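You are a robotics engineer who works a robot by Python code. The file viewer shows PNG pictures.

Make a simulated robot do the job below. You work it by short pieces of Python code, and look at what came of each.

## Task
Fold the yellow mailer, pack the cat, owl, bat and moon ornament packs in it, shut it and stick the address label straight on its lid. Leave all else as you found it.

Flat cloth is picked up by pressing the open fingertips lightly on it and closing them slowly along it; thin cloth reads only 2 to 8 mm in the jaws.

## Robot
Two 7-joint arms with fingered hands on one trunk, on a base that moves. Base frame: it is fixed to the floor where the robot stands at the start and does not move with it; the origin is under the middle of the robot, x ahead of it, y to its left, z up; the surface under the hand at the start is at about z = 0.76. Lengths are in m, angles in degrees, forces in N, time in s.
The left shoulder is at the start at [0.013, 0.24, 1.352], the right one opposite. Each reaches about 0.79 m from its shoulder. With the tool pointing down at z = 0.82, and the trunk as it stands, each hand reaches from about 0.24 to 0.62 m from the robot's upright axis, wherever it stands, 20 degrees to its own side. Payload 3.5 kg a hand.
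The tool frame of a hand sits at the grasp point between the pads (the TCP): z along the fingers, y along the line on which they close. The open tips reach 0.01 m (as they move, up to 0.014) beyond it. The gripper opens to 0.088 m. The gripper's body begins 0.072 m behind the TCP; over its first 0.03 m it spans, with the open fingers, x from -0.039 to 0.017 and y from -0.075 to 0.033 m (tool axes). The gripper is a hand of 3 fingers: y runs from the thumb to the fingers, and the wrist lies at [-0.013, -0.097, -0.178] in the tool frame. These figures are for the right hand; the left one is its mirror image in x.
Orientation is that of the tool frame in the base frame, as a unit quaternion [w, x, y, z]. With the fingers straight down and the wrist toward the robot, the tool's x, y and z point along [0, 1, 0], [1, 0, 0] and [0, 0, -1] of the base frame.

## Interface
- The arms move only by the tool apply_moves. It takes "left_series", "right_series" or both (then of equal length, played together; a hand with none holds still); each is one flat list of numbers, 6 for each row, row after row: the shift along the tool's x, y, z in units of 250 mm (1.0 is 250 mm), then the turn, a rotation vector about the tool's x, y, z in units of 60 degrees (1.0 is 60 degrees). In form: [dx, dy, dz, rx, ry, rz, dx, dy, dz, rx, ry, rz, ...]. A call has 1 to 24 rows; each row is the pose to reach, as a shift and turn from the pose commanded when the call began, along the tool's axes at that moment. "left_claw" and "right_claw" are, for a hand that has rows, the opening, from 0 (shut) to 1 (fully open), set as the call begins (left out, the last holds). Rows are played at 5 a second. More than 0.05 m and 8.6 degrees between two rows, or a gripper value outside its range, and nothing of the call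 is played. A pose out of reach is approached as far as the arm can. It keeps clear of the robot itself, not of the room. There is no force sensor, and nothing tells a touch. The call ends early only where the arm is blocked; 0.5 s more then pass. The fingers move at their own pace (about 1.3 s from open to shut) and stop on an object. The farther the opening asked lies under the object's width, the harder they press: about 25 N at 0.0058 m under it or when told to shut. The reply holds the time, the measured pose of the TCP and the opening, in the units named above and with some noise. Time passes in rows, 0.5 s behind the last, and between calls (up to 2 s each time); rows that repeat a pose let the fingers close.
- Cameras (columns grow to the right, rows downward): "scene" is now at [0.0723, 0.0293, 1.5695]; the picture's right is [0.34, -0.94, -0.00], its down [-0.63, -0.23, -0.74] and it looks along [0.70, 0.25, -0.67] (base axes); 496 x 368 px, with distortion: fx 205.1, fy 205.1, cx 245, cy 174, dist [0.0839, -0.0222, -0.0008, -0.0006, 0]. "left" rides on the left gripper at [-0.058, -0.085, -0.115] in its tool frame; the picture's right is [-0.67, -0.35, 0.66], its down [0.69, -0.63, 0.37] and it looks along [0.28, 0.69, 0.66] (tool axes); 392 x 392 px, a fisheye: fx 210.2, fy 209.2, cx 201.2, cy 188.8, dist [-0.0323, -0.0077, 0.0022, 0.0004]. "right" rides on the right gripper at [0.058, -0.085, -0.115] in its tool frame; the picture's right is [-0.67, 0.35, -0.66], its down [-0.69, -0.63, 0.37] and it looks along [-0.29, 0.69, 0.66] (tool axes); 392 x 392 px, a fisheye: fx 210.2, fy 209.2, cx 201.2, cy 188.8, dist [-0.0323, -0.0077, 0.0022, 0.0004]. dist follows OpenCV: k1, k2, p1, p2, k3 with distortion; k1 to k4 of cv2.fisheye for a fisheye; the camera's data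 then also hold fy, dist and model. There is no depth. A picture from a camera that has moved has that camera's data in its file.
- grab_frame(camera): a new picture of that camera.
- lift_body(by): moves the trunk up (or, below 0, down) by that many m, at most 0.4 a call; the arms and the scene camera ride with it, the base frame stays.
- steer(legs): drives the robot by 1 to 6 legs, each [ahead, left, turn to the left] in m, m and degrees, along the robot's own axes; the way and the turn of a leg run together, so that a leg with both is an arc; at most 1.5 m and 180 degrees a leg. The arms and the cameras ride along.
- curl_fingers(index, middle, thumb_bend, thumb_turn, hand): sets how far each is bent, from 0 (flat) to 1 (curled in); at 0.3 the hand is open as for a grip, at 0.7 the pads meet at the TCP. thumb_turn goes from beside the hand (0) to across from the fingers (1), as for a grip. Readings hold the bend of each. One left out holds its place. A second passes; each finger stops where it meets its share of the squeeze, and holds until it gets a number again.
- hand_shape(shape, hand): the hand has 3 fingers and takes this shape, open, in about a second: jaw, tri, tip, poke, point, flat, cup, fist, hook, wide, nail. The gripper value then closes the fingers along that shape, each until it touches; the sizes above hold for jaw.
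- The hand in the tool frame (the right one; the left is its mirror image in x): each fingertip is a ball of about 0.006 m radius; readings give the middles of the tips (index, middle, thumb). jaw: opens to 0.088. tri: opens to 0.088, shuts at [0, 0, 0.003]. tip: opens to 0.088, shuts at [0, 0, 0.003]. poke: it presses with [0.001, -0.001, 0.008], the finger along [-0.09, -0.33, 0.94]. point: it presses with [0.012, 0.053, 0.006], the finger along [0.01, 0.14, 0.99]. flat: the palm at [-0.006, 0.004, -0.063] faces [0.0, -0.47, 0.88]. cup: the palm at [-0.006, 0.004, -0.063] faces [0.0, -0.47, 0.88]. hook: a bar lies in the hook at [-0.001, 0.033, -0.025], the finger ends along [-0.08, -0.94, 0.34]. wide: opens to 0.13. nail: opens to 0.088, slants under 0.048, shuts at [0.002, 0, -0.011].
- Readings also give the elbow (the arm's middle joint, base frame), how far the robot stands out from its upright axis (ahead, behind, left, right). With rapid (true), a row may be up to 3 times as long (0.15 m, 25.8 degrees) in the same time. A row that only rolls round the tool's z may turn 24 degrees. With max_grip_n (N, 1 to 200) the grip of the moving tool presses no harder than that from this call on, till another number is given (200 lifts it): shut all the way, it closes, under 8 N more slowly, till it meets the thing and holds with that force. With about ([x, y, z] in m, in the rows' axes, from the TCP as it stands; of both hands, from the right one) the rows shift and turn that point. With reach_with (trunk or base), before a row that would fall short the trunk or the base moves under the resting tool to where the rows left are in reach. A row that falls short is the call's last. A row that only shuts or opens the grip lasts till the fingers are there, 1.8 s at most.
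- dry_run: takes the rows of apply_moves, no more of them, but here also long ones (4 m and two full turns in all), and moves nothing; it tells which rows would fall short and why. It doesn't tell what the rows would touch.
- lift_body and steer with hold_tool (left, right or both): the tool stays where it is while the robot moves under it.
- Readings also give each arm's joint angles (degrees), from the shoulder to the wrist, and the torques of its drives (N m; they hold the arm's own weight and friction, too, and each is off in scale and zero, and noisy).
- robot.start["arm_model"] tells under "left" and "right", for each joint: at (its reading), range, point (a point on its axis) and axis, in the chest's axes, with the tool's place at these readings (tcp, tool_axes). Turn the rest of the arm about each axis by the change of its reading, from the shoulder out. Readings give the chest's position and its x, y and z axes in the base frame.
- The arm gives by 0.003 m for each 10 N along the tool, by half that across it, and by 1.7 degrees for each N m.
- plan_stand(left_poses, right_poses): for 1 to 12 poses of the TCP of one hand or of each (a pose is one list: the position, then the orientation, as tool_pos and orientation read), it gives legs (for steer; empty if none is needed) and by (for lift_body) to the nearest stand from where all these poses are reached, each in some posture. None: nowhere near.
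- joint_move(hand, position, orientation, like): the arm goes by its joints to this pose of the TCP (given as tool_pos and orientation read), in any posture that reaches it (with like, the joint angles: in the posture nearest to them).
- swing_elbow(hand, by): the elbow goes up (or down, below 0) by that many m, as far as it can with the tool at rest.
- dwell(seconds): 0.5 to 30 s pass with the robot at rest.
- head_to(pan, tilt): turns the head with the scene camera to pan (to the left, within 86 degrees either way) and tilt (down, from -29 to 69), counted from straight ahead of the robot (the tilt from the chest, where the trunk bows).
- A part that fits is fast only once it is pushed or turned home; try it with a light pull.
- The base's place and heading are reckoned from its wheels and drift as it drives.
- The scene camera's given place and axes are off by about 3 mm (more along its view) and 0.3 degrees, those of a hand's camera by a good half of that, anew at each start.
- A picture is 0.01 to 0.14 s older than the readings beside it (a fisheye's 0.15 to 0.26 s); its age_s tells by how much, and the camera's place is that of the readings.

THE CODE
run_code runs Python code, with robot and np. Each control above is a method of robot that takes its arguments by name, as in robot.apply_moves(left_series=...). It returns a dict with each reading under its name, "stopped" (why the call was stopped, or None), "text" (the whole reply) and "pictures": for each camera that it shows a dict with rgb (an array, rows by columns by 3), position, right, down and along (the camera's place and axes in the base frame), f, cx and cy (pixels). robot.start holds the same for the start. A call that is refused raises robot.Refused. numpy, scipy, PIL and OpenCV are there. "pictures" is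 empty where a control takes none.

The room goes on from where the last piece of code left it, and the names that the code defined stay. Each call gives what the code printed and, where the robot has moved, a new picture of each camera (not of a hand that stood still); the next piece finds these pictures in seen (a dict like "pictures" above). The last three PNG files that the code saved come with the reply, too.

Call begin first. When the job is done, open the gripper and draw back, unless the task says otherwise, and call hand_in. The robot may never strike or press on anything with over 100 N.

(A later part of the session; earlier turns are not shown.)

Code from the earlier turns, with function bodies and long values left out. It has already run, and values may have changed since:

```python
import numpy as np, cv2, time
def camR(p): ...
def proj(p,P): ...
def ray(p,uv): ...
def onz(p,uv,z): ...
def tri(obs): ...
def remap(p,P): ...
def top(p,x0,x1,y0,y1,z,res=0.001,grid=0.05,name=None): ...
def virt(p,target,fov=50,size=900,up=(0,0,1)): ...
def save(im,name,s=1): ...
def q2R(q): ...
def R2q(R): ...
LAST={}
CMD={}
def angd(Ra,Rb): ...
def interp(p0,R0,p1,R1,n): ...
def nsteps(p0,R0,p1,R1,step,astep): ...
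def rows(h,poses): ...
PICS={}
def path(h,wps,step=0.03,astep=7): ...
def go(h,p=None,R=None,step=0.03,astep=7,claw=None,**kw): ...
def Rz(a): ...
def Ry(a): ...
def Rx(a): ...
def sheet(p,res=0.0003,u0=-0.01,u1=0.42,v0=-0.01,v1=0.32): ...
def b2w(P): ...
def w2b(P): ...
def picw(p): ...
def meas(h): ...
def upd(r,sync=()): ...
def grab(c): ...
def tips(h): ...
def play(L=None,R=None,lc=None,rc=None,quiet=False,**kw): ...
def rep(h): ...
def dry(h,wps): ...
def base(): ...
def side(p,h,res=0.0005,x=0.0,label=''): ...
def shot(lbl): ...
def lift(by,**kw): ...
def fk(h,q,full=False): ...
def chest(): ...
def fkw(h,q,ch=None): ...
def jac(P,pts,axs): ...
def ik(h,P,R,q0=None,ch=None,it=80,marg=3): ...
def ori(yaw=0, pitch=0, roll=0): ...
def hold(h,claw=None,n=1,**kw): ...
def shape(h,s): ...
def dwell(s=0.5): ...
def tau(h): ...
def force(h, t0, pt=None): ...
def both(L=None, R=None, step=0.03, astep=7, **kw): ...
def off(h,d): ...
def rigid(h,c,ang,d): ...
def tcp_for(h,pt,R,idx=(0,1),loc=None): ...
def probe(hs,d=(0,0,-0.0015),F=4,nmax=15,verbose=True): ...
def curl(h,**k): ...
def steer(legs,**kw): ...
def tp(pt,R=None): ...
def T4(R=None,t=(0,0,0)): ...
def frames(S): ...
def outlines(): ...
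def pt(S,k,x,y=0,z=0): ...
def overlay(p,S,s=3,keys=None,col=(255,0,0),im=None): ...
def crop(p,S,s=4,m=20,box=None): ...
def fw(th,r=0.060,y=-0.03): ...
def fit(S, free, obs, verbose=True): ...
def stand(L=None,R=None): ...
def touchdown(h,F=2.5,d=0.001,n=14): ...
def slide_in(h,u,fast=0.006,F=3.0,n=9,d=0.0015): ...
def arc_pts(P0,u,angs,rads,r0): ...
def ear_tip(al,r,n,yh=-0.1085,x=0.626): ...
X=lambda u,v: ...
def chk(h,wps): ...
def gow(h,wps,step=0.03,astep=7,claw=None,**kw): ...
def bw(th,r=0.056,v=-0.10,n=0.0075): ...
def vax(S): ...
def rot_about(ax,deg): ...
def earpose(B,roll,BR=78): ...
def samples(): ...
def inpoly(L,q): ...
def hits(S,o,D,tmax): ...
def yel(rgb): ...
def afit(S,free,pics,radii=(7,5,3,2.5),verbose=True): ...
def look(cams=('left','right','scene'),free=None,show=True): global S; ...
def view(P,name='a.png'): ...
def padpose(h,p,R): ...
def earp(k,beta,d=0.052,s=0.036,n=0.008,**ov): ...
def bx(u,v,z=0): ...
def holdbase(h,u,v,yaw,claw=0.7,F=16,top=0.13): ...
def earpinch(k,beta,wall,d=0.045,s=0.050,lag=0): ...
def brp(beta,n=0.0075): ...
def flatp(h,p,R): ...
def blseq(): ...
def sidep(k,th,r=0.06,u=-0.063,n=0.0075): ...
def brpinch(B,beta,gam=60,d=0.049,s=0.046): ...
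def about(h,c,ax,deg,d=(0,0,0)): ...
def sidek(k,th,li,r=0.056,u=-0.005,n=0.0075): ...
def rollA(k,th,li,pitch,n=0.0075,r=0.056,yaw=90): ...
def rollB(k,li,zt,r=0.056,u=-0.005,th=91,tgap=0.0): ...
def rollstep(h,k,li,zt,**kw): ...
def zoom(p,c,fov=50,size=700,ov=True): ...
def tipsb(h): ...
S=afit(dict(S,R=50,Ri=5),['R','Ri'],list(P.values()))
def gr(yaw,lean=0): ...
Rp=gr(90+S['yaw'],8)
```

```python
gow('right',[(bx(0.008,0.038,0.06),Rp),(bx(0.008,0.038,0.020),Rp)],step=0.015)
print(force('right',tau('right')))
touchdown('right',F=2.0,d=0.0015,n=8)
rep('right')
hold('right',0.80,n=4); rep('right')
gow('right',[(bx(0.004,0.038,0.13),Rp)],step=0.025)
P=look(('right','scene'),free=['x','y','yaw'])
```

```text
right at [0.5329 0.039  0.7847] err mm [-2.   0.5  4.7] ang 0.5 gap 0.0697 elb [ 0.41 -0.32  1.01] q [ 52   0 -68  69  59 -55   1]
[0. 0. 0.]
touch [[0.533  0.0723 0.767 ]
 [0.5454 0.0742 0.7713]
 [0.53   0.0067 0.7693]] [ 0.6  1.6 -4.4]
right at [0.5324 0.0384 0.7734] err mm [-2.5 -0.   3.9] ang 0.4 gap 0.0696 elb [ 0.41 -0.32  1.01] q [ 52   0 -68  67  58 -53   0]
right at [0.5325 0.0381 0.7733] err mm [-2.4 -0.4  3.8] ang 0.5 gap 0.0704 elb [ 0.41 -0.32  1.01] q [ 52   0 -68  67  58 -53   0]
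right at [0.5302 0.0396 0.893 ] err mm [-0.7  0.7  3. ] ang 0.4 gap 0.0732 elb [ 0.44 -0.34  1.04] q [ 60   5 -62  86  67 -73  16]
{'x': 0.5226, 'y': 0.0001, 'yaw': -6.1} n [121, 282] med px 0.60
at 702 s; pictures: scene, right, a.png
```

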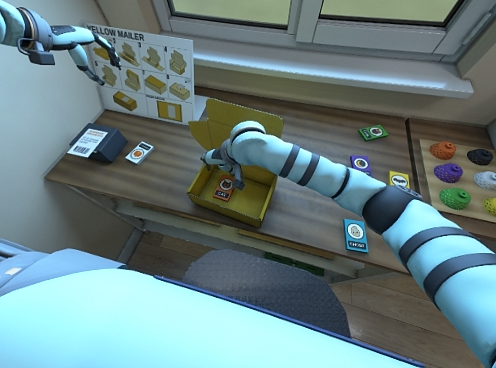

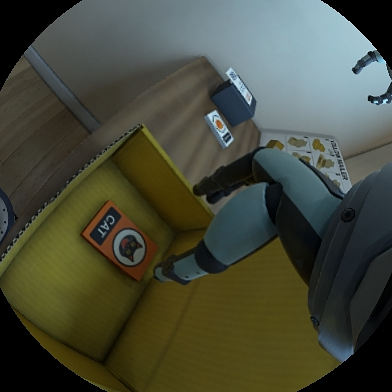

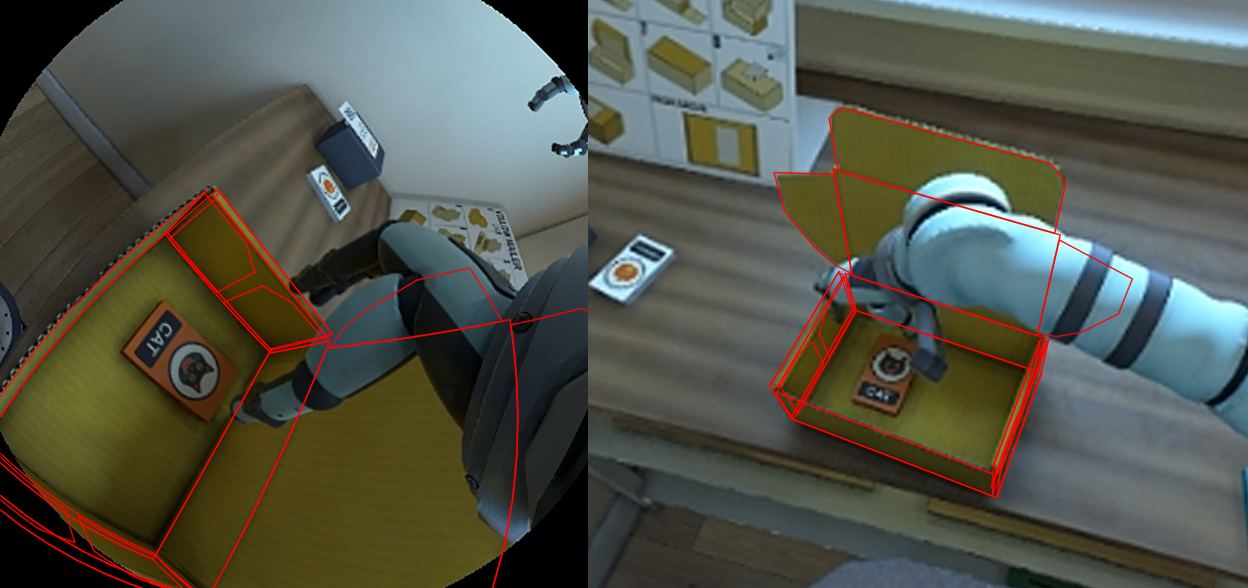

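```python
gow('right',[([0.51,-0.28,0.95],Rp),([0.70,-0.38,1.03],gr(50,8))],step=0.035)
lift(-0.16); rep('left')
gow('right',[([0.905,-0.437,0.835],gr(33,12))],claw=0.9)
def meas_pack(cx,cy,z=0.772):
    rr=grab('right'); sc=grab('scene')
    a=top(rr,cx-0.085,cx+0.085,cy-0.085,cy+0.085,z,0.00025,grid=0.02); b=top(sc,cx-0.085,cx+0.085,cy-0.085,cy+0.085,z,0.00025,grid=0.02)
    save(np.hstack([a,b]),'a.png')
meas_pack(0.91,-0.44)
```

```text
right at [ 0.7006 -0.3821  1.0326] err mm [ 0.6 -2.1  2.6] ang 0.6 gap 0.0732 elb [ 0.39 -0.61  1.16] q [ 56  64 -40  97 100 -74   9]
chest [ 0.2012 -0.1485  1.043 ] [ 0.961  0.011 -0.277] [-0.126, 0.328] [0.599, 0.256, 0.601, 0.566] None L [0.596  0.306  0.9511] R [ 0.6971 -0.381   0.874 ]
left at [0.596  0.306  0.9511] err mm [0. 0. 0.] ang 0.0 gap 0.0426 elb [0.2  0.39 1.02] q [-17  81  51 118 108 -73  29]
right at [ 0.9076 -0.4383  0.8312] err mm [ 2.6 -1.3 -3.8] ang 0.4 gap 0.0804 elb [ 0.53 -0.52  0.99] q [ 81  48 -43  52  89 -69  -3]
at 711 s; pictures: scene, right, left, a.png
```

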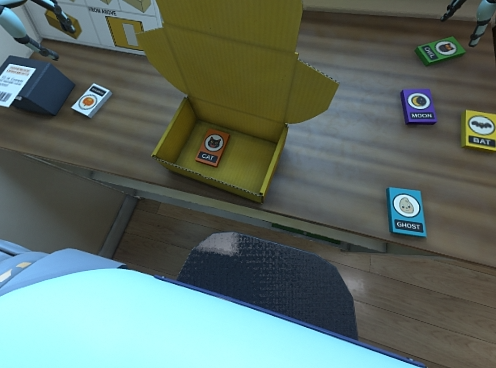

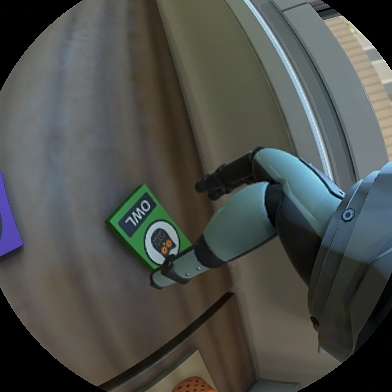

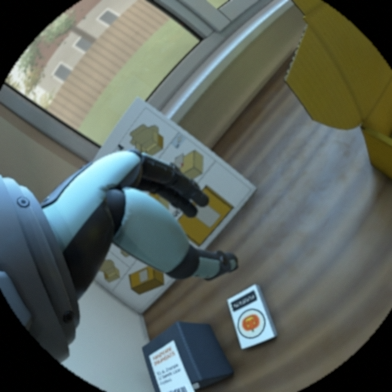

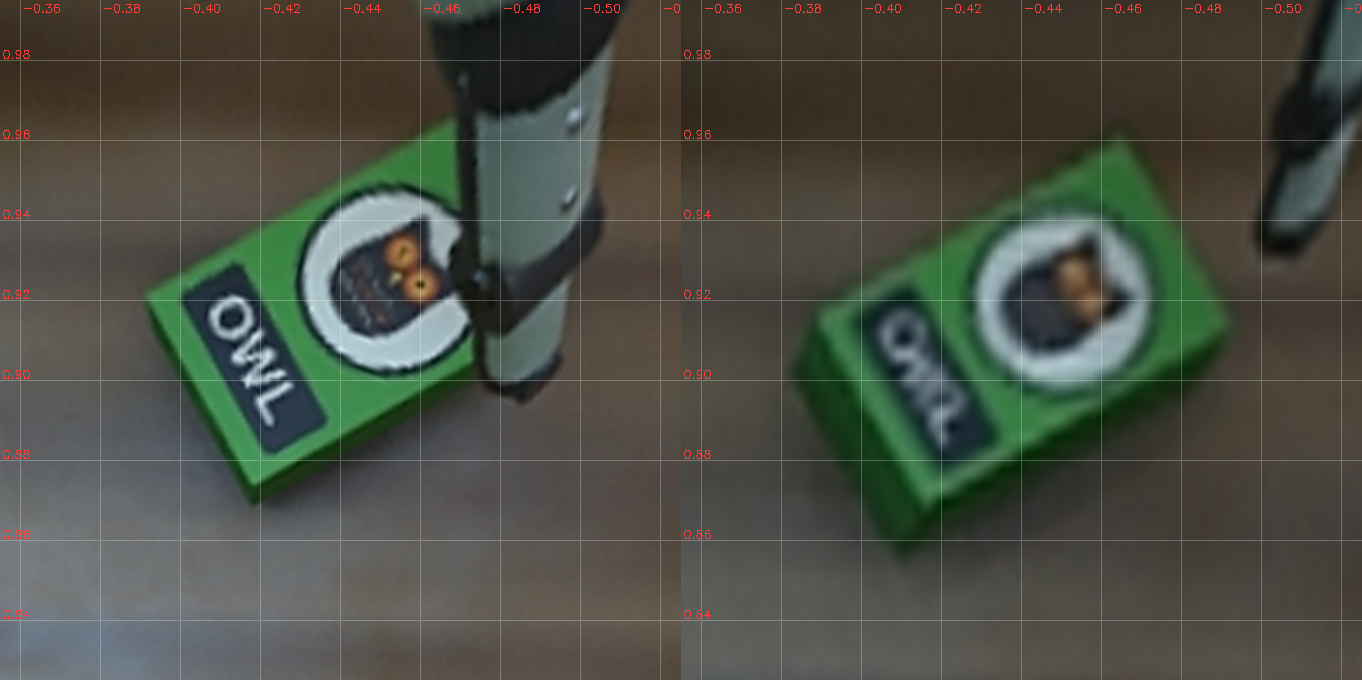

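```python
def pick(x,y,yaw,lean):
    Rr=gr(yaw,lean)
    gow('right',[([x,y,0.80],Rr)],claw=0.92)
    e=meas('right')[0]-CMD['right'][0]
    gow('right',[([x-e[0]/2,y-e[1]/2,0.7735-min(e[2],0)],Rr)],step=0.012)
    touchdown('right')
    go('right',off('right',(0,0,0.002)))
    hold('right',0.0,n=2,max_grip_n=9); rep('right')
    gow('right',[(off('right',(0,0,0.025)),None)],step=0.01)
    print(LAST['right_fingertips'])
for l in (0,5,8,12):
    print(l,dry('right',[([0.918,-0.443,0.80],gr(30,l)),([0.918,-0.443,0.766],gr(30,l))])[:120])
ln=[l for l in (5,8,12,15) if dry('right',[([0.918,-0.443,0.80],gr(30,l)),([0.92,-0.443,0.764],gr(30,l))]).startswith('every')][0]
print(ln)
pick(0.918,-0.443,30,ln)
```

```text
0 right hand would fall short: row 2 (row 2: the arm is stretched; short by 0.024 m and 1.0 degrees; the last pose is in r
5 every row is in reach
8 every row is in reach
12 every row is in reach
5
right at [ 0.9231 -0.4445  0.7955] err mm [ 5.1 -1.5 -4.5] ang 0.3 gap 0.081 elb [ 0.55 -0.48  0.99] q [ 85  41 -41  30  95 -66 -15]
right at [ 0.9179 -0.4455  0.7734] err mm [ 2.5 -3.2 -4.6] ang 0.4 gap 0.081 elb [ 0.54 -0.48  0.97] q [ 82  41 -41  32  94 -64 -15]
touch [[ 0.9548 -0.4162  0.7661]
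 [ 0.9637 -0.4272  0.767 ]
 [ 0.8779 -0.4672  0.7668]] [ 1.5  0.1 -3.5]
right at [ 0.9185 -0.4436  0.7696] err mm [ 3.1 -1.4 -3.4] ang 0.2 gap 0.0807 elb [ 0.54 -0.48  0.97] q [ 82  41 -41  32  94 -63 -15]
right at [ 0.9187 -0.4434  0.7703] err mm [ 3.2 -1.1 -2.7] ang 0.2 gap 0.055 elb [ 0.54 -0.48  0.97] q [ 82  41 -41  32  94 -63 -15]
right at [ 0.917  -0.4428  0.7945] err mm [ 1.6 -0.6 -3.5] ang 0.4 gap 0.0508 elb [ 0.54 -0.49  0.98] q [ 82  43 -41  36  94 -67 -11]
[[0.0048, 0.0301, 0.0033], [-0.0086, 0.0313, 0.0023], [0.0001, -0.0326, 0.0029]]
at 720 s; pictures: scene, right
```

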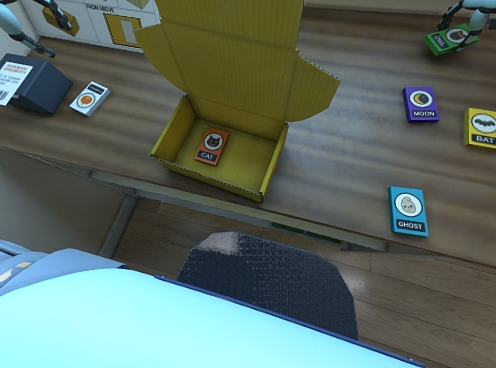

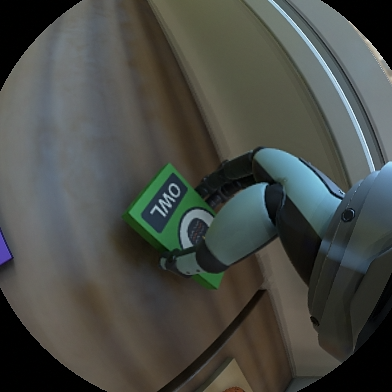

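```python
gow('right',[([0.85,-0.42,0.85],gr(40,5)),([0.68,-0.30,0.85],gr(65,5))],step=0.025)
lift(0.16)
def place(u,v,zb,lean):
    Rp=gr(90+S['yaw'],lean)
    gow('right',[([0.51,-0.28,0.93],Rp),(bx(u-0.006,v,0.125),Rp)],step=0.025)
    e=meas('right')[0]-CMD['right'][0]; e[2]=0
    gow('right',[(bx(u,v,0.07)-e/2,Rp),(bx(u,v,zb+0.016)-e/2,Rp)],step=0.015)
    touchdown('right',F=2.0,d=0.0015,n=10)
    hold('right',0.76,n=4); rep('right')
    gow('right',[(bx(u-0.004,v,0.13),Rp)],step=0.025)
place(0.008,-0.040,0.003,5)
P=look(('right','scene'),free=['x','y','yaw'])
```

```text
right at [ 0.6835 -0.2983  0.8471] err mm [ 3.5  1.7 -2.9] ang 0.6 gap 0.0507 elb [ 0.46 -0.61  0.97] q [ 65  65 -39 113 103 -76  12]
chest [ 0.1428 -0.1479  1.2102] [ 0.997  0.011 -0.08 ] [-0.286, 0.168] [0.574, 0.256, 0.603, 0.505] None L [0.5993 0.3064 1.1097] R [ 0.6838 -0.3002  1.0056]
right at [ 0.5199 -0.0372  0.8851] err mm [-0.4  2.7  0.1] ang 0.3 gap 0.0516 elb [ 0.44 -0.42  1.04] q [ 57  20 -65 100  71 -70  18]
right at [ 0.5273 -0.0409  0.7794] err mm [0.8 1.  0.4] ang 0.3 gap 0.0513 elb [ 0.42 -0.41  1.01] q [ 49  15 -70  84  64 -55   2]
touch [[ 0.5243 -0.0105  0.7688]
 [ 0.5387 -0.0105  0.7704]
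 [ 0.5232 -0.0728  0.7698]] [ 0.2  1.7 -2.9]
right at [ 0.5264 -0.0406  0.7733] err mm [-0.1  1.3  1.8] ang 0.3 gap 0.0677 elb [ 0.41 -0.41  1.  ] q [ 49  15 -70  83  63 -54   1]
right at [ 0.5225 -0.0384  0.8908] err mm [0.1 1.7 0.8] ang 0.4 gap 0.0675 elb [ 0.45 -0.42  1.05] q [ 57  20 -64 100  72 -71  18]
{'x': 0.5228, 'y': 0.0049, 'yaw': -6.4} n [206, 277] med px 0.54
at 738 s; pictures: scene, right, left, a.png
```

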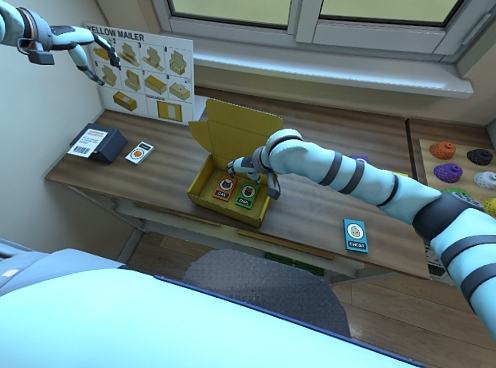

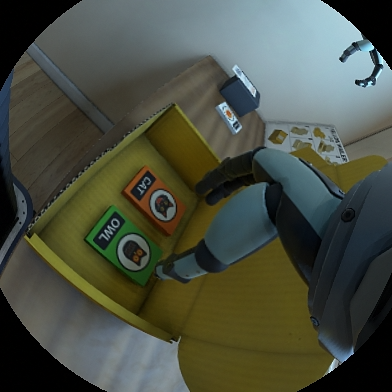

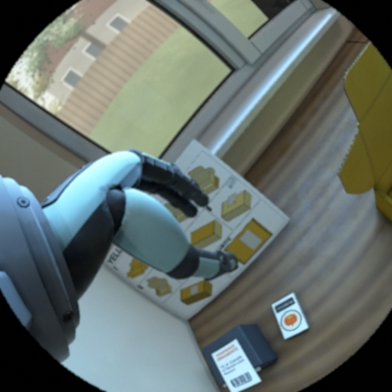

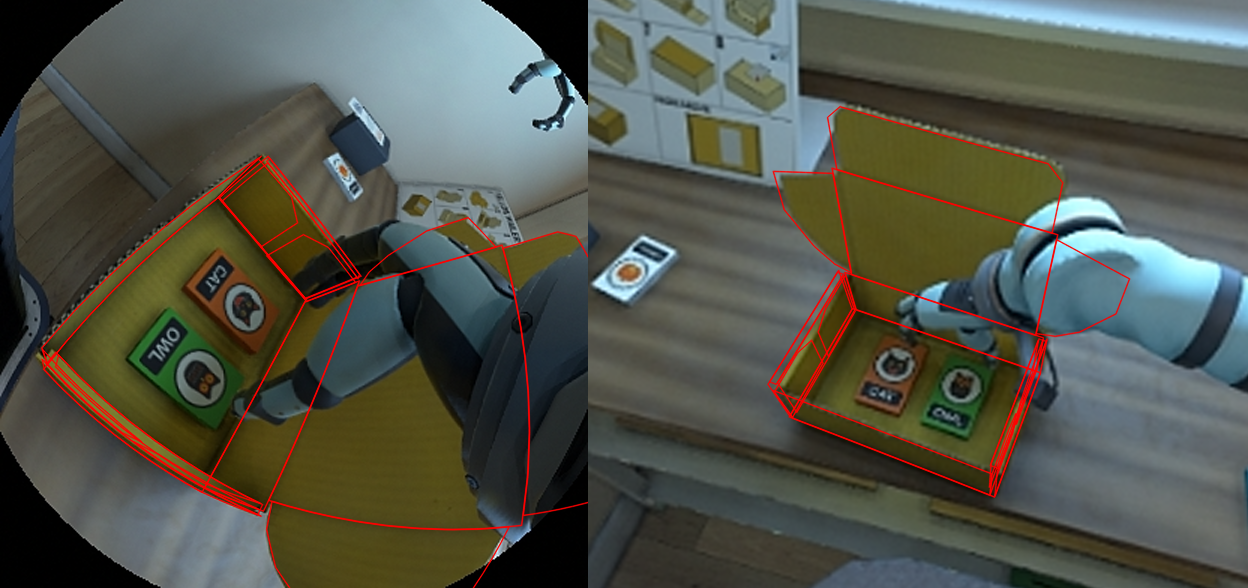

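```python
S['y']=0.002
gow('right',[([0.51,-0.28,0.95],gr(84,5))],step=0.035)
for l in (0,5,10):
    print(l,dry('right',[([0.70,-0.515,0.86],gr(88,l)),([0.70,-0.515,0.766],gr(88,l))])[:250])
    print(l,dry('right',[([0.745,-0.40,0.86],gr(100,l)),([0.745,-0.40,0.766],gr(100,l))])[:250])
```

```text
right at [ 0.5092 -0.2799  0.9516] err mm [-0.8  0.1  1.6] ang 0.4 gap 0.0675 elb [ 0.36 -0.63  1.13] q [ 45  66 -50 128  97 -64  -3]
0 right hand would fall short: row 2 (row 2: the arm is stretched; short by 0.071 m and 0.0 degrees; the last pose is in reach with the trunk moved by -0.15 m; with reach_with the robot looks for a place from which the rows are in reach)
0 right hand would fall short: row 1, 2 (row 1: the arm is stretched; short by 0.018 m and 1.0 degrees; the last pose is in reach with the trunk moved by -0.15 m; with reach_with the robot looks for a place from which the rows are in reach)
5 right hand would fall short: row 2 (row 2: the arm is stretched; short by 0.036 m and 0.0 degrees; the last pose is in reach with the trunk moved by -0.1 m; with reach_with the robot looks for a place from which the rows are in reach)
5 right hand would fall short: row 1, 2 (row 1: the arm is stretched; short by 0.006 m and 0.0 degrees; the last pose is in reach with the trunk moved by -0.15 m; with reach_with the robot looks for a place from which the rows are in reach)
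10 right hand would fall short: row 2 (row 2: the arm is stretched; short by 0.007 m and 0.0 degrees; the last pose is in reach with the trunk moved by -0.1 m; with reach_with the robot looks for a place from which the rows are in reach)
10 right hand would fall short: row 2 (row 2: the arm is stretched; short by 0.066 m and 0.0 degrees; the last pose is in reach with the trunk moved by -0.1 m; with reach_with the robot looks for a place from which the rows are in reach)
at 740 s; pictures: scene, right
```

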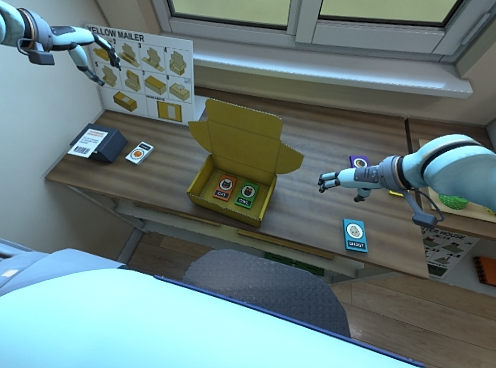

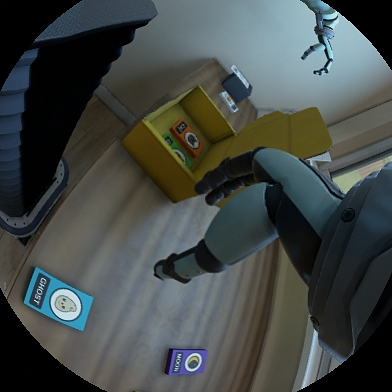

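```python
gow('right',[([0.66,-0.42,1.03],gr(75,5))],step=0.035)
lift(-0.16)
gow('right',[([0.695,-0.515,0.84],gr(88,5))],claw=0.9)
meas_pack(0.70,-0.515)
```

```text
right at [ 0.6603 -0.4183  1.0302] err mm [0.3 1.7 0.2] ang 0.1 gap 0.0675 elb [ 0.37 -0.63  1.19] q [ 56  71 -42  92 130 -79 -27]
chest [ 0.2033 -0.148   1.0395] [ 0.959  0.011 -0.282] [-0.126, 0.328] [0.54, 0.256, 0.601, 0.583] None L [0.5977 0.3049 0.9526] R [ 0.6585 -0.4197  0.8736]
right at [ 0.6967 -0.5127  0.8373] err mm [ 1.7  2.3 -2.7] ang 0.3 gap 0.0791 elb [ 0.4  -0.65  0.99] q [ 53  76 -27  81 145 -99 -47]
at 745 s; pictures: scene, right, left, a.png
```

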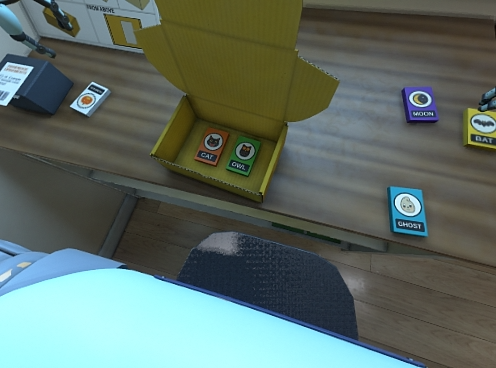

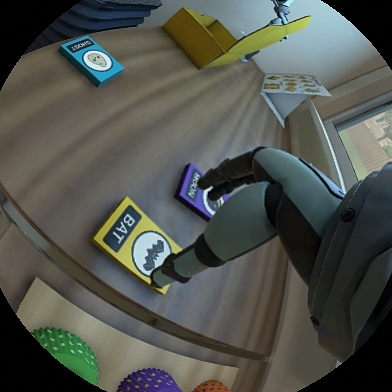

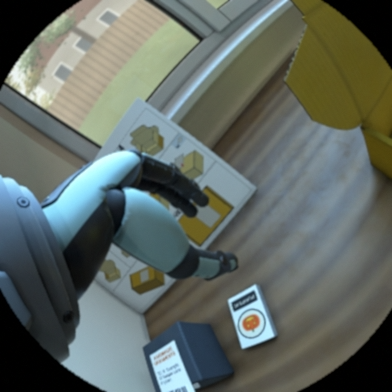

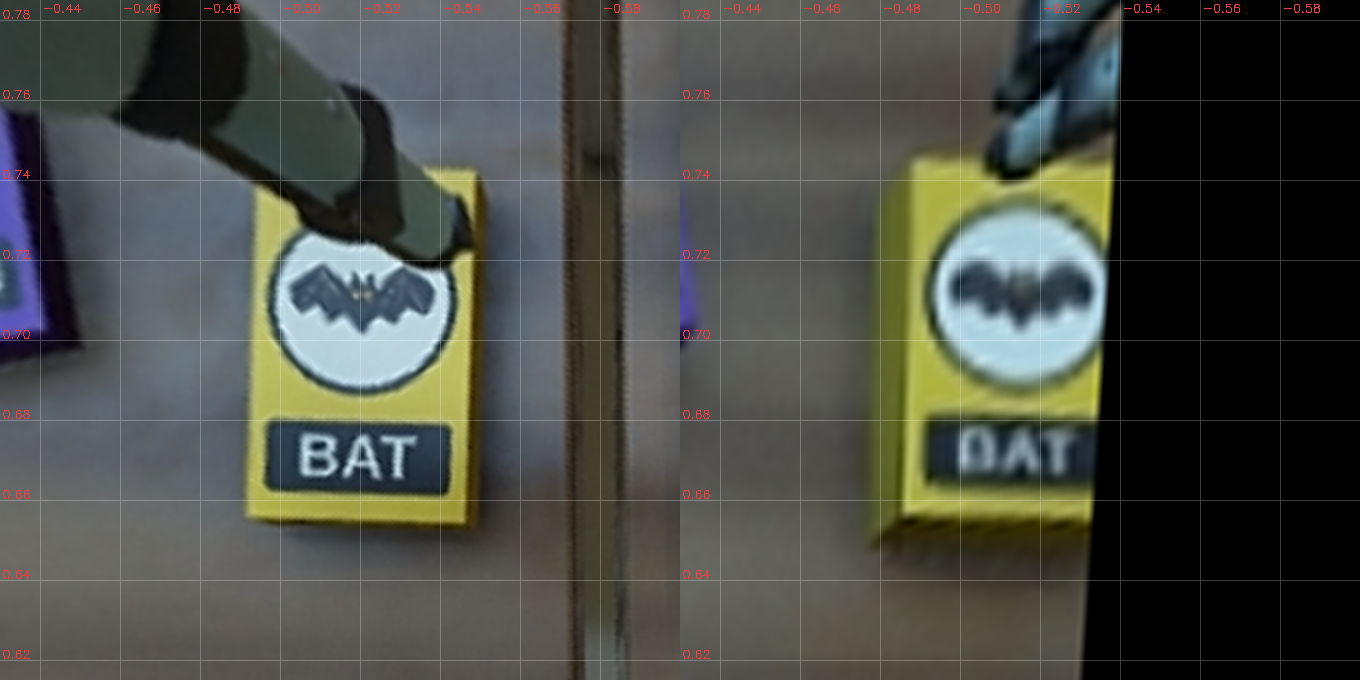

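```python
pick(0.699,-0.519,88.5,3)
```

```text
right at [ 0.6994 -0.5172  0.7964] err mm [ 0.4  1.8 -3.6] ang 0.2 gap 0.0806 elb [ 0.41 -0.64  0.97] q [ 52  72 -28  76 143 -99 -50]
right at [ 0.6992 -0.5214  0.7737] err mm [ 0.4 -1.5 -3.4] ang 0.3 gap 0.0806 elb [ 0.41 -0.64  0.96] q [ 50  70 -28  75 141 -98 -53]
touch [[ 0.6959 -0.4727  0.7655]
 [ 0.7089 -0.4732  0.7667]
 [ 0.6984 -0.5673  0.7666]] [ 0.5  0.2 -3.3]
right at [ 0.6995 -0.5203  0.769 ] err mm [ 0.7 -0.4 -4.1] ang 0.2 gap 0.0804 elb [ 0.41 -0.64  0.96] q [ 50  70 -28  74 140 -98 -53]
right at [ 0.6994 -0.5206  0.7721] err mm [ 0.7 -0.7 -1. ] ang 0.2 gap 0.0508 elb [ 0.41 -0.64  0.96] q [ 50  70 -28  74 140 -98 -53]
right at [ 0.7006 -0.5213  0.796 ] err mm [ 1.9 -1.4 -2.1] ang 0.2 gap 0.0511 elb [ 0.41 -0.64  0.97] q [  52   72  -28   76  143 -100  -50]
[[0.0053, 0.0308, 0.004], [-0.0085, 0.0319, 0.0027], [-0.0003, -0.0324, 0.0032]]
at 754 s; pictures: scene, right
```

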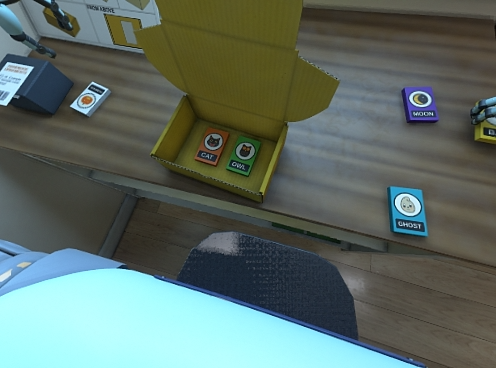

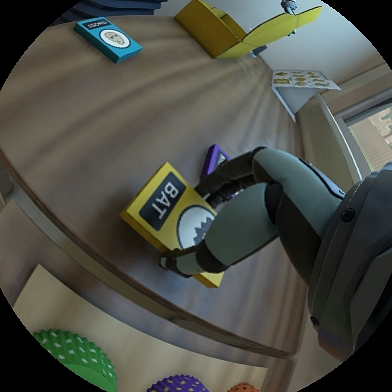

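```python
gow('right',[([0.69,-0.50,0.85],gr(85,3)),([0.66,-0.30,0.85],gr(75,3))],step=0.025)
lift(0.16)
place(0.006,0.036,0.015,3)
P=look(('right','scene'),free=['x','y','yaw'])
```

```text
right at [ 0.6594 -0.298   0.8506] err mm [-0.6  2.   0.6] ang 0.3 gap 0.0511 elb [ 0.46 -0.61  0.98] q [ 65  66 -39 113 114 -78   1]
chest [ 0.143  -0.1481  1.2083] [ 0.997  0.011 -0.08 ] [-0.286, 0.168] [0.544, 0.256, 0.603, 0.509] None L [0.5984 0.3056 1.1096] R [ 0.6598 -0.2993  1.0062]
right at [0.5242 0.0378 0.886 ] err mm [-2.7  0.1  1. ] ang 0.4 gap 0.0505 elb [ 0.45 -0.34  1.06] q [ 62   6 -65  83  73 -68  16]
right at [0.5337 0.037  0.7907] err mm [-0.4 -0.1 -0.3] ang 0.2 gap 0.0503 elb [ 0.42 -0.33  1.02] q [ 56   2 -69  68  68 -55   1]
touch [[0.5317 0.0681 0.7807]
 [0.5466 0.0676 0.7809]
 [0.53   0.0057 0.7819]] [ 0.6  1.1 -2.9]
right at [0.5319 0.0369 0.785 ] err mm [-2.2 -0.2  1.5] ang 0.2 gap 0.0666 elb [ 0.42 -0.32  1.02] q [ 55   1 -69  66  67 -54   0]
right at [0.5264 0.0364 0.8915] err mm [-2.4 -1.2  1.5] ang 0.2 gap 0.0666 elb [ 0.45 -0.34  1.06] q [ 63   7 -65  84  73 -69  16]
{'x': 0.5222, 'y': 0.0027, 'yaw': -6.1} n [117, 261] med px 0.56
at 772 s; pictures: scene, right, left, a.png
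```

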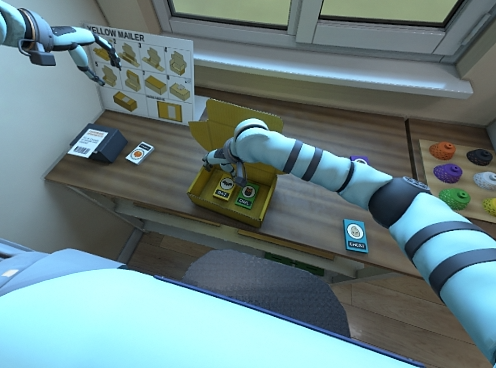

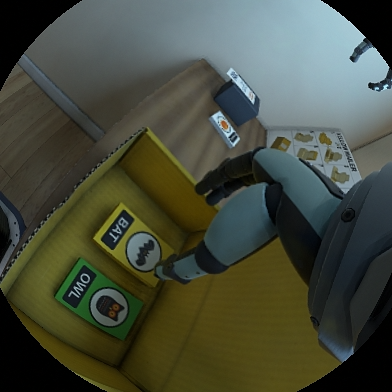

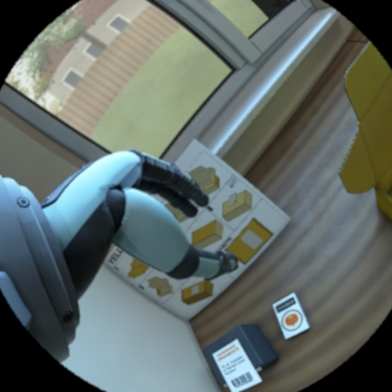

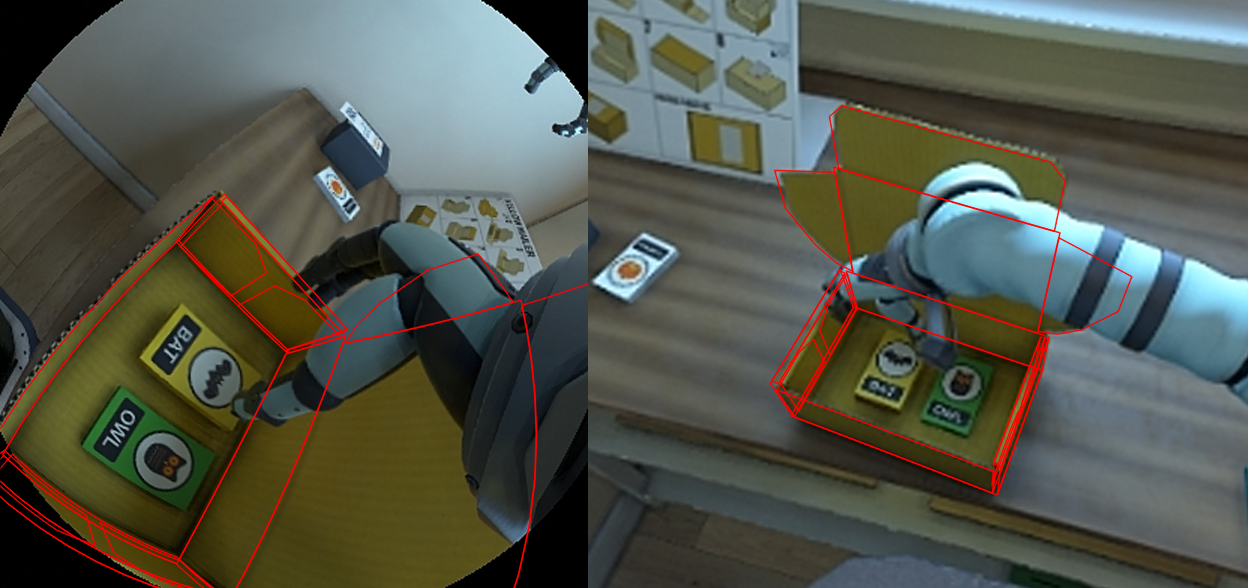

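```python
gow('right',[([0.51,-0.28,0.95],gr(84,3)),([0.68,-0.38,1.03],gr(80,3))],step=0.035)
lift(-0.16)
gow('right',[([0.742,-0.40,0.84],gr(100,3))],claw=0.9)
meas_pack(0.745,-0.40)
```

```text
right at [ 0.6791 -0.3785  1.0312] err mm [-0.9  1.5  1.2] ang 0.4 gap 0.0666 elb [ 0.41 -0.6   1.17] q [ 62  62 -44  85 131 -86 -26]
chest [ 0.2035 -0.1475  1.0398] [ 0.96   0.011 -0.281] [-0.126, 0.328] [0.57, 0.255, 0.601, 0.559] None L [0.5961 0.3064 0.9523] R [ 0.6791 -0.3807  0.8736]
right at [ 0.7453 -0.3981  0.8376] err mm [ 3.3  1.9 -2.4] ang 0.7 gap 0.0788 elb [ 0.49 -0.58  0.98] q [  72   59  -38   71  142 -108  -42]
at 780 s; pictures: scene, right, left, a.png
```

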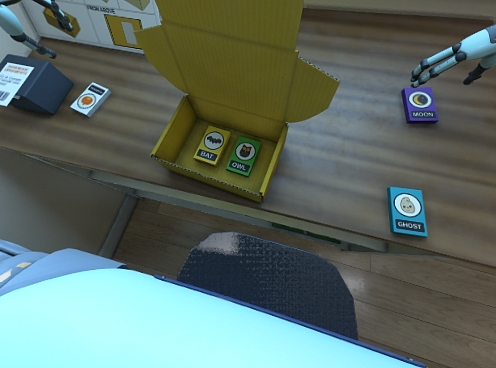

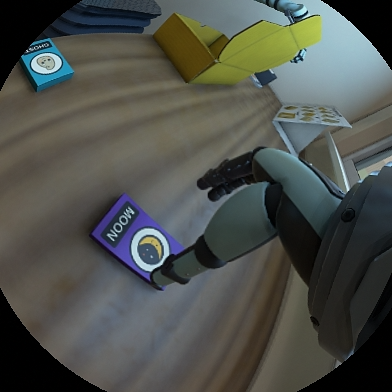

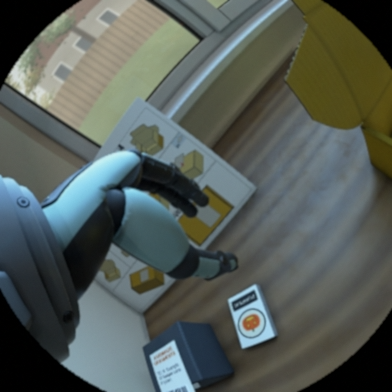

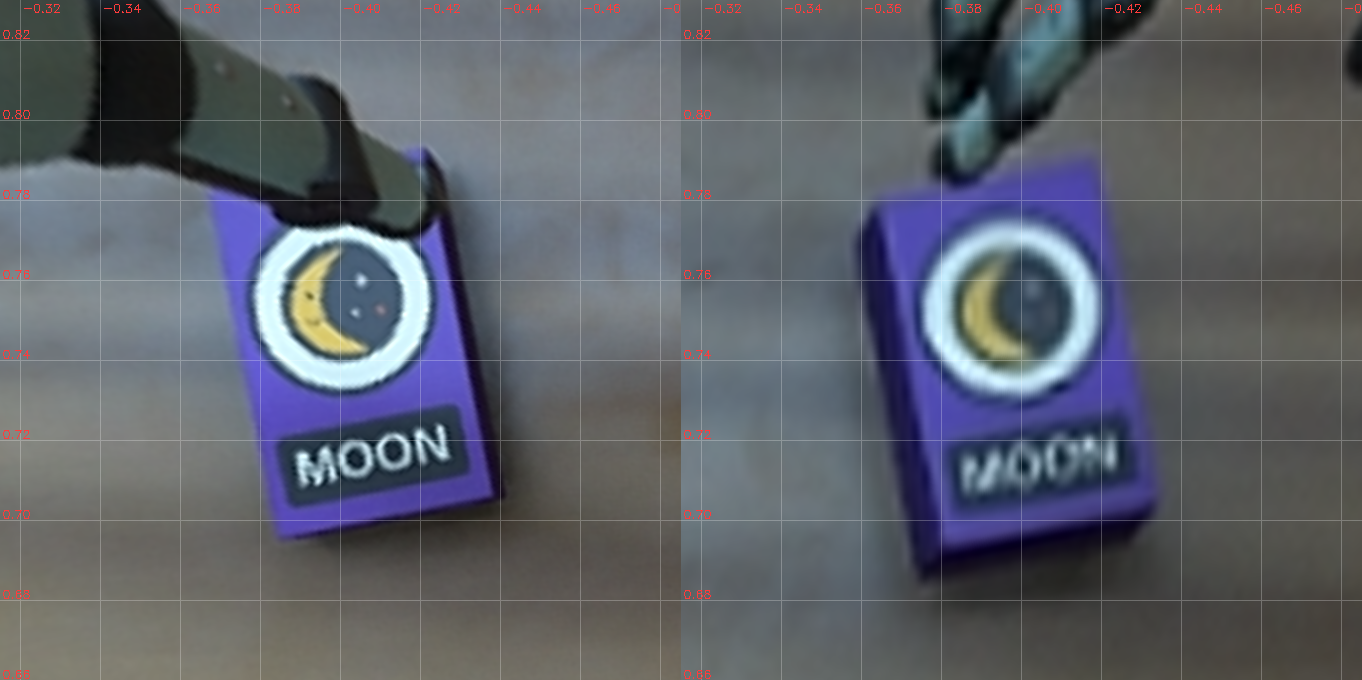

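```python
pick(0.744,-0.402,101,3)
```

```text
right at [ 0.7448 -0.4007  0.7978] err mm [ 0.8  1.3 -2.2] ang 0.3 gap 0.0808 elb [ 0.49 -0.57  0.96] q [  68   56  -37   69  138 -105  -47]
right at [ 0.7459 -0.4009  0.7739] err mm [ 2.3  1.8 -1.8] ang 0.2 gap 0.0808 elb [ 0.49 -0.57  0.94] q [  66   54  -37   68  136 -104  -50]
touch [[ 0.7324 -0.355   0.7657]
 [ 0.7461 -0.3526  0.7666]
 [ 0.7541 -0.4468  0.7663]] [-0.1  0.3 -2.8]
right at [ 0.745  -0.4007  0.7689] err mm [ 1.3  1.9 -2.8] ang 0.3 gap 0.0811 elb [ 0.49 -0.57  0.94] q [  66   54  -36   67  136 -103  -51]
right at [ 0.7468 -0.4014  0.7695] err mm [ 3.2  1.3 -2.2] ang 0.2 gap 0.0515 elb [ 0.48 -0.57  0.94] q [  66   54  -37   67  136 -103  -51]
right at [ 0.7457 -0.4016  0.7956] err mm [ 2.1  1.  -1.1] ang 0.5 gap 0.0511 elb [ 0.48 -0.57  0.95] q [  68   56  -37   68  138 -106  -48]
[[0.0045, 0.0318, 0.0036], [-0.009, 0.0317, 0.0026], [0.0003, -0.0307, 0.0032]]
at 787 s; pictures: scene, right
```

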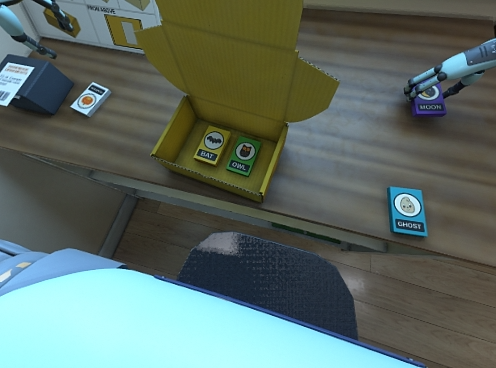

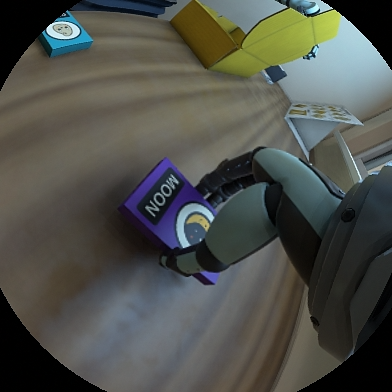

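```python
gow('right',[([0.73,-0.39,0.85],gr(95,3)),([0.66,-0.30,0.85],gr(78,3))],step=0.025)
lift(0.16)
place(0.008,-0.040,0.015,3)
gow('right',[([0.50,-0.24,0.95],gr(70,3))],step=0.035)
P=look(('right','scene'),free=['x','y','yaw'])
```

```text
right at [ 0.6597 -0.3005  0.8477] err mm [-0.3 -0.5 -2.3] ang 0.5 gap 0.0511 elb [ 0.46 -0.61  0.97] q [ 64  66 -38 111 116 -79  -3]
chest [ 0.1427 -0.1475  1.21  ] [ 0.997  0.011 -0.08 ] [-0.286, 0.168] [0.547, 0.256, 0.603, 0.507] None L [0.5991 0.3073 1.1081] R [ 0.6608 -0.2986  1.0063]
right at [ 0.5193 -0.0355  0.8866] err mm [-0.7  1.7  1.6] ang 0.2 gap 0.0 elb [ 0.45 -0.41  1.05] q [ 57  19 -64  98  74 -71  18]
right at [ 0.527  -0.0387  0.7937] err mm [0.7 0.1 2.7] ang 0.2 gap 0.0 elb [ 0.42 -0.4   1.01] q [ 49  15 -67  85  67 -59   3]
touch [[ 0.523  -0.0359  0.7811]
 [ 0.5364 -0.0374  0.7824]
 [ 0.5283 -0.0414  0.7832]] [ 0.5  0.8 -4.8]
right at [ 0.5265 -0.0393  0.7844] err mm [ 0.2 -0.6  2.4] ang 0.3 gap 0.0655 elb [ 0.41 -0.4   1.  ] q [ 49  15 -68  84  66 -57   2]
right at [ 0.5196 -0.0382  0.8919] err mm [-2.4 -0.7  1.9] ang 0.2 gap 0.0655 elb [ 0.45 -0.42  1.05] q [ 58  20 -64  99  74 -71  18]
right at [ 0.499  -0.2398  0.9521] err mm [-1.   0.2  2.1] ang 0.3 gap 0.0655 elb [ 0.38 -0.6   1.1 ] q [ 46  58 -50 133  82 -72  27]
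{'x': 0.5233, 'y': 0.0029, 'yaw': -6.6} n [276, 325] med px 0.53
at 806 s; pictures: scene, right, left, a.png
```

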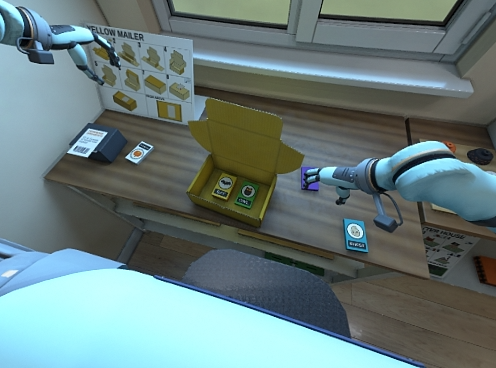

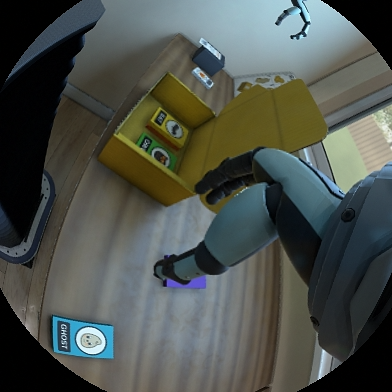

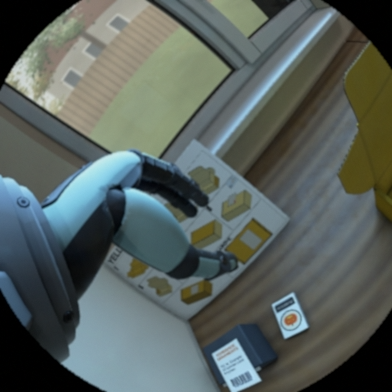

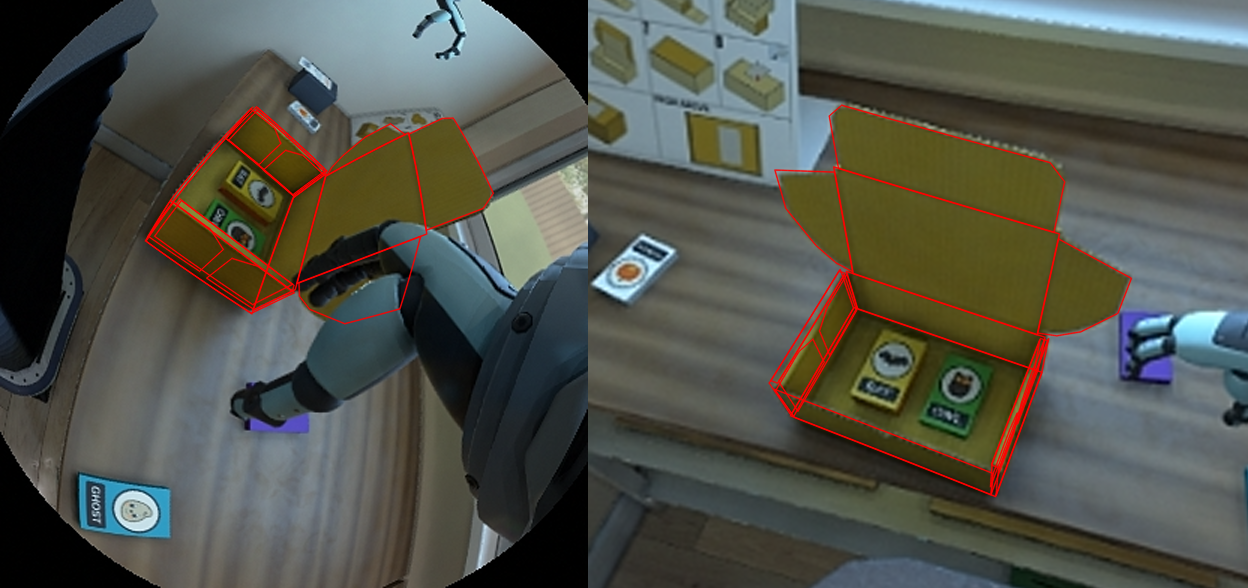

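```python
gow('right',[([0.55,-0.33,0.98],gr(70,3))],step=0.035,claw=0.9)
meas_pack(0.62,-0.25)
save(PICS['right'],'b.png',2)
```

```text
right at [ 0.5491 -0.3295  0.9824] err mm [-0.9  0.5  2.4] ang 0.4 gap 0.0775 elb [ 0.34 -0.65  1.16] q [ 44  73 -42 124 104 -65   2]
at 807 s; pictures: scene, right, a.png, b.png
```

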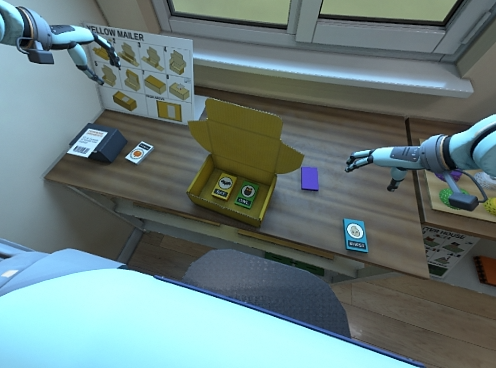

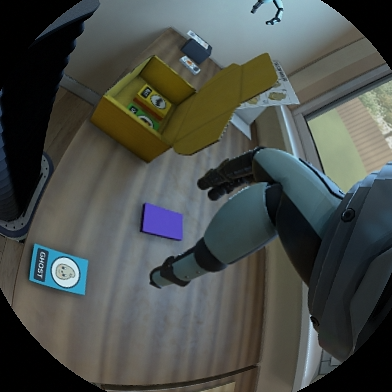

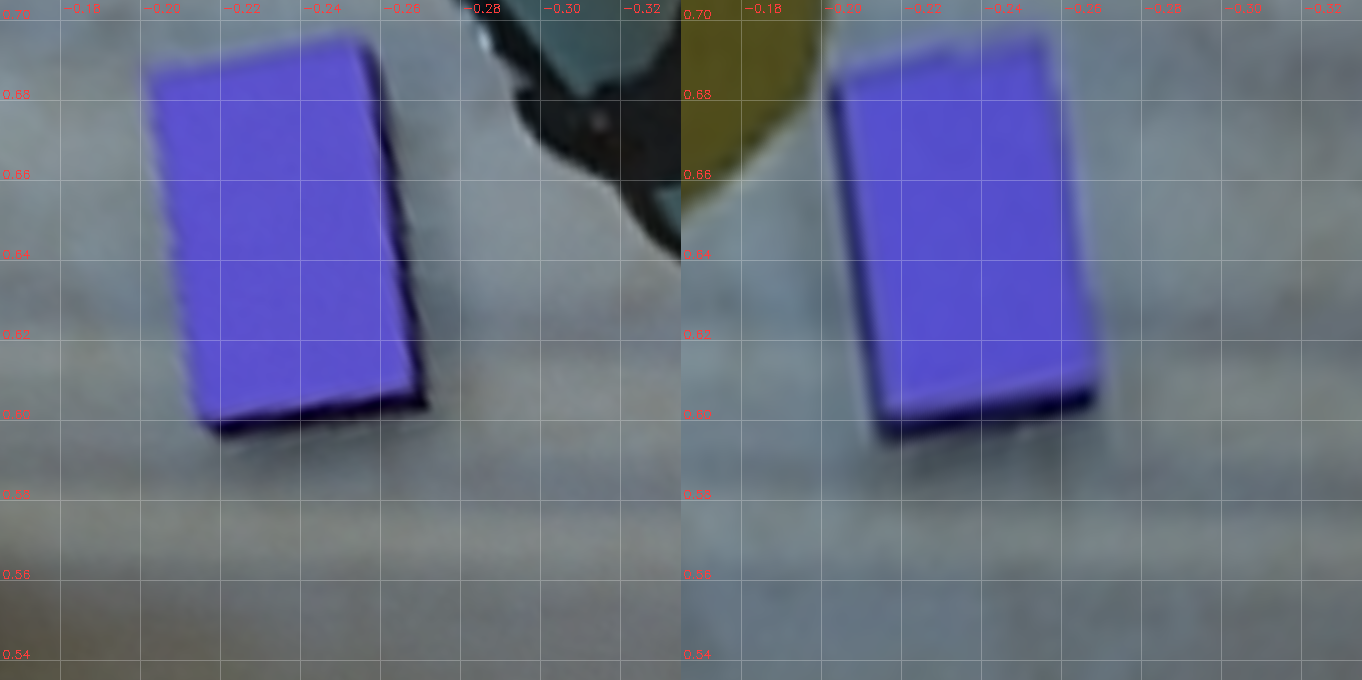

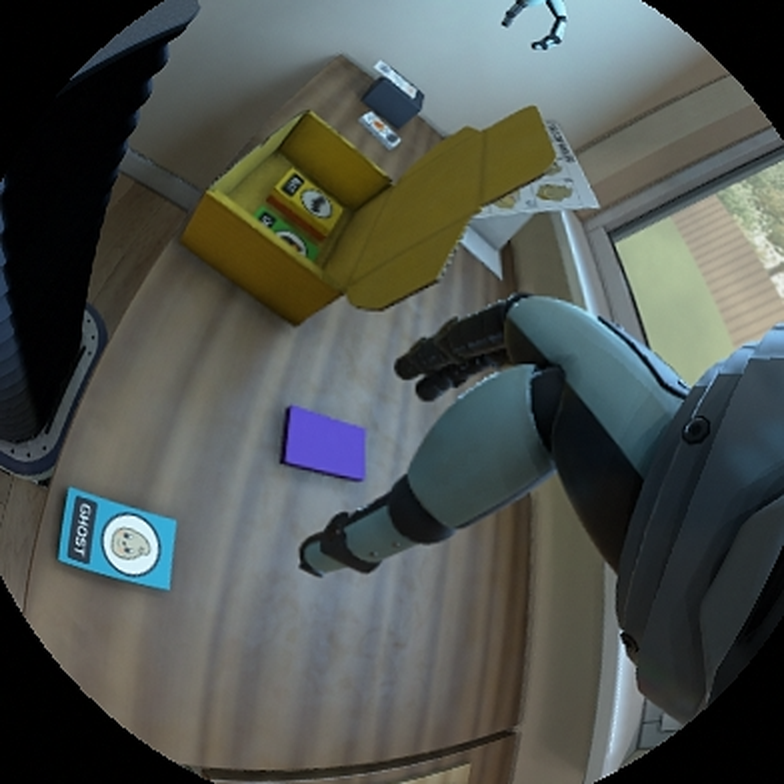

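```python
S.update(B=88,lid=-2.5)
print(pt(S,'DR',0.069,0.072),pt(S,'DR',0.069,0.122),pt(S,'DR',0.02,0.009))
Rr=gr(99,0)
for l in (0,3,6): print(l,dry('right',[([0.66,-0.30,0.81],gr(99,l)),([0.648,-0.235,0.765],gr(99,l))])[:200])
```

```text
[ 0.5887 -0.1839  0.9122] [ 0.5926 -0.1843  0.9621] [ 0.5894 -0.1346  0.8494]
0 every row is in reach
3 every row is in reach
6 every row is in reach
at 807 s; pictures: scene
```

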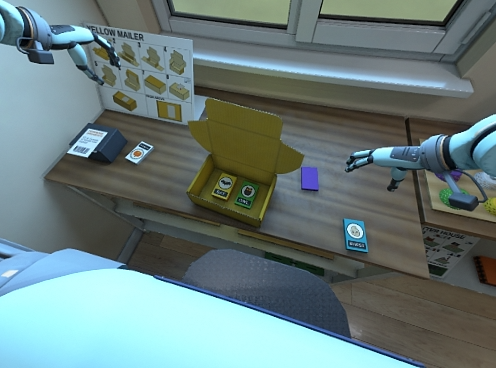

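```python
gow('right',[([0.65,-0.31,0.83],gr(99,3)),([0.648,-0.236,0.80],gr(99,3))],claw=0.9)
meas_pack(0.648,-0.235)
```

```text
right at [ 0.6479 -0.2364  0.8007] err mm [-0.1 -0.4  0.7] ang 0.2 gap 0.0775 elb [ 0.43 -0.49  1.05] q [ 51  31 -52  66 111 -74 -52]
at 810 s; pictures: scene, right, a.png
```

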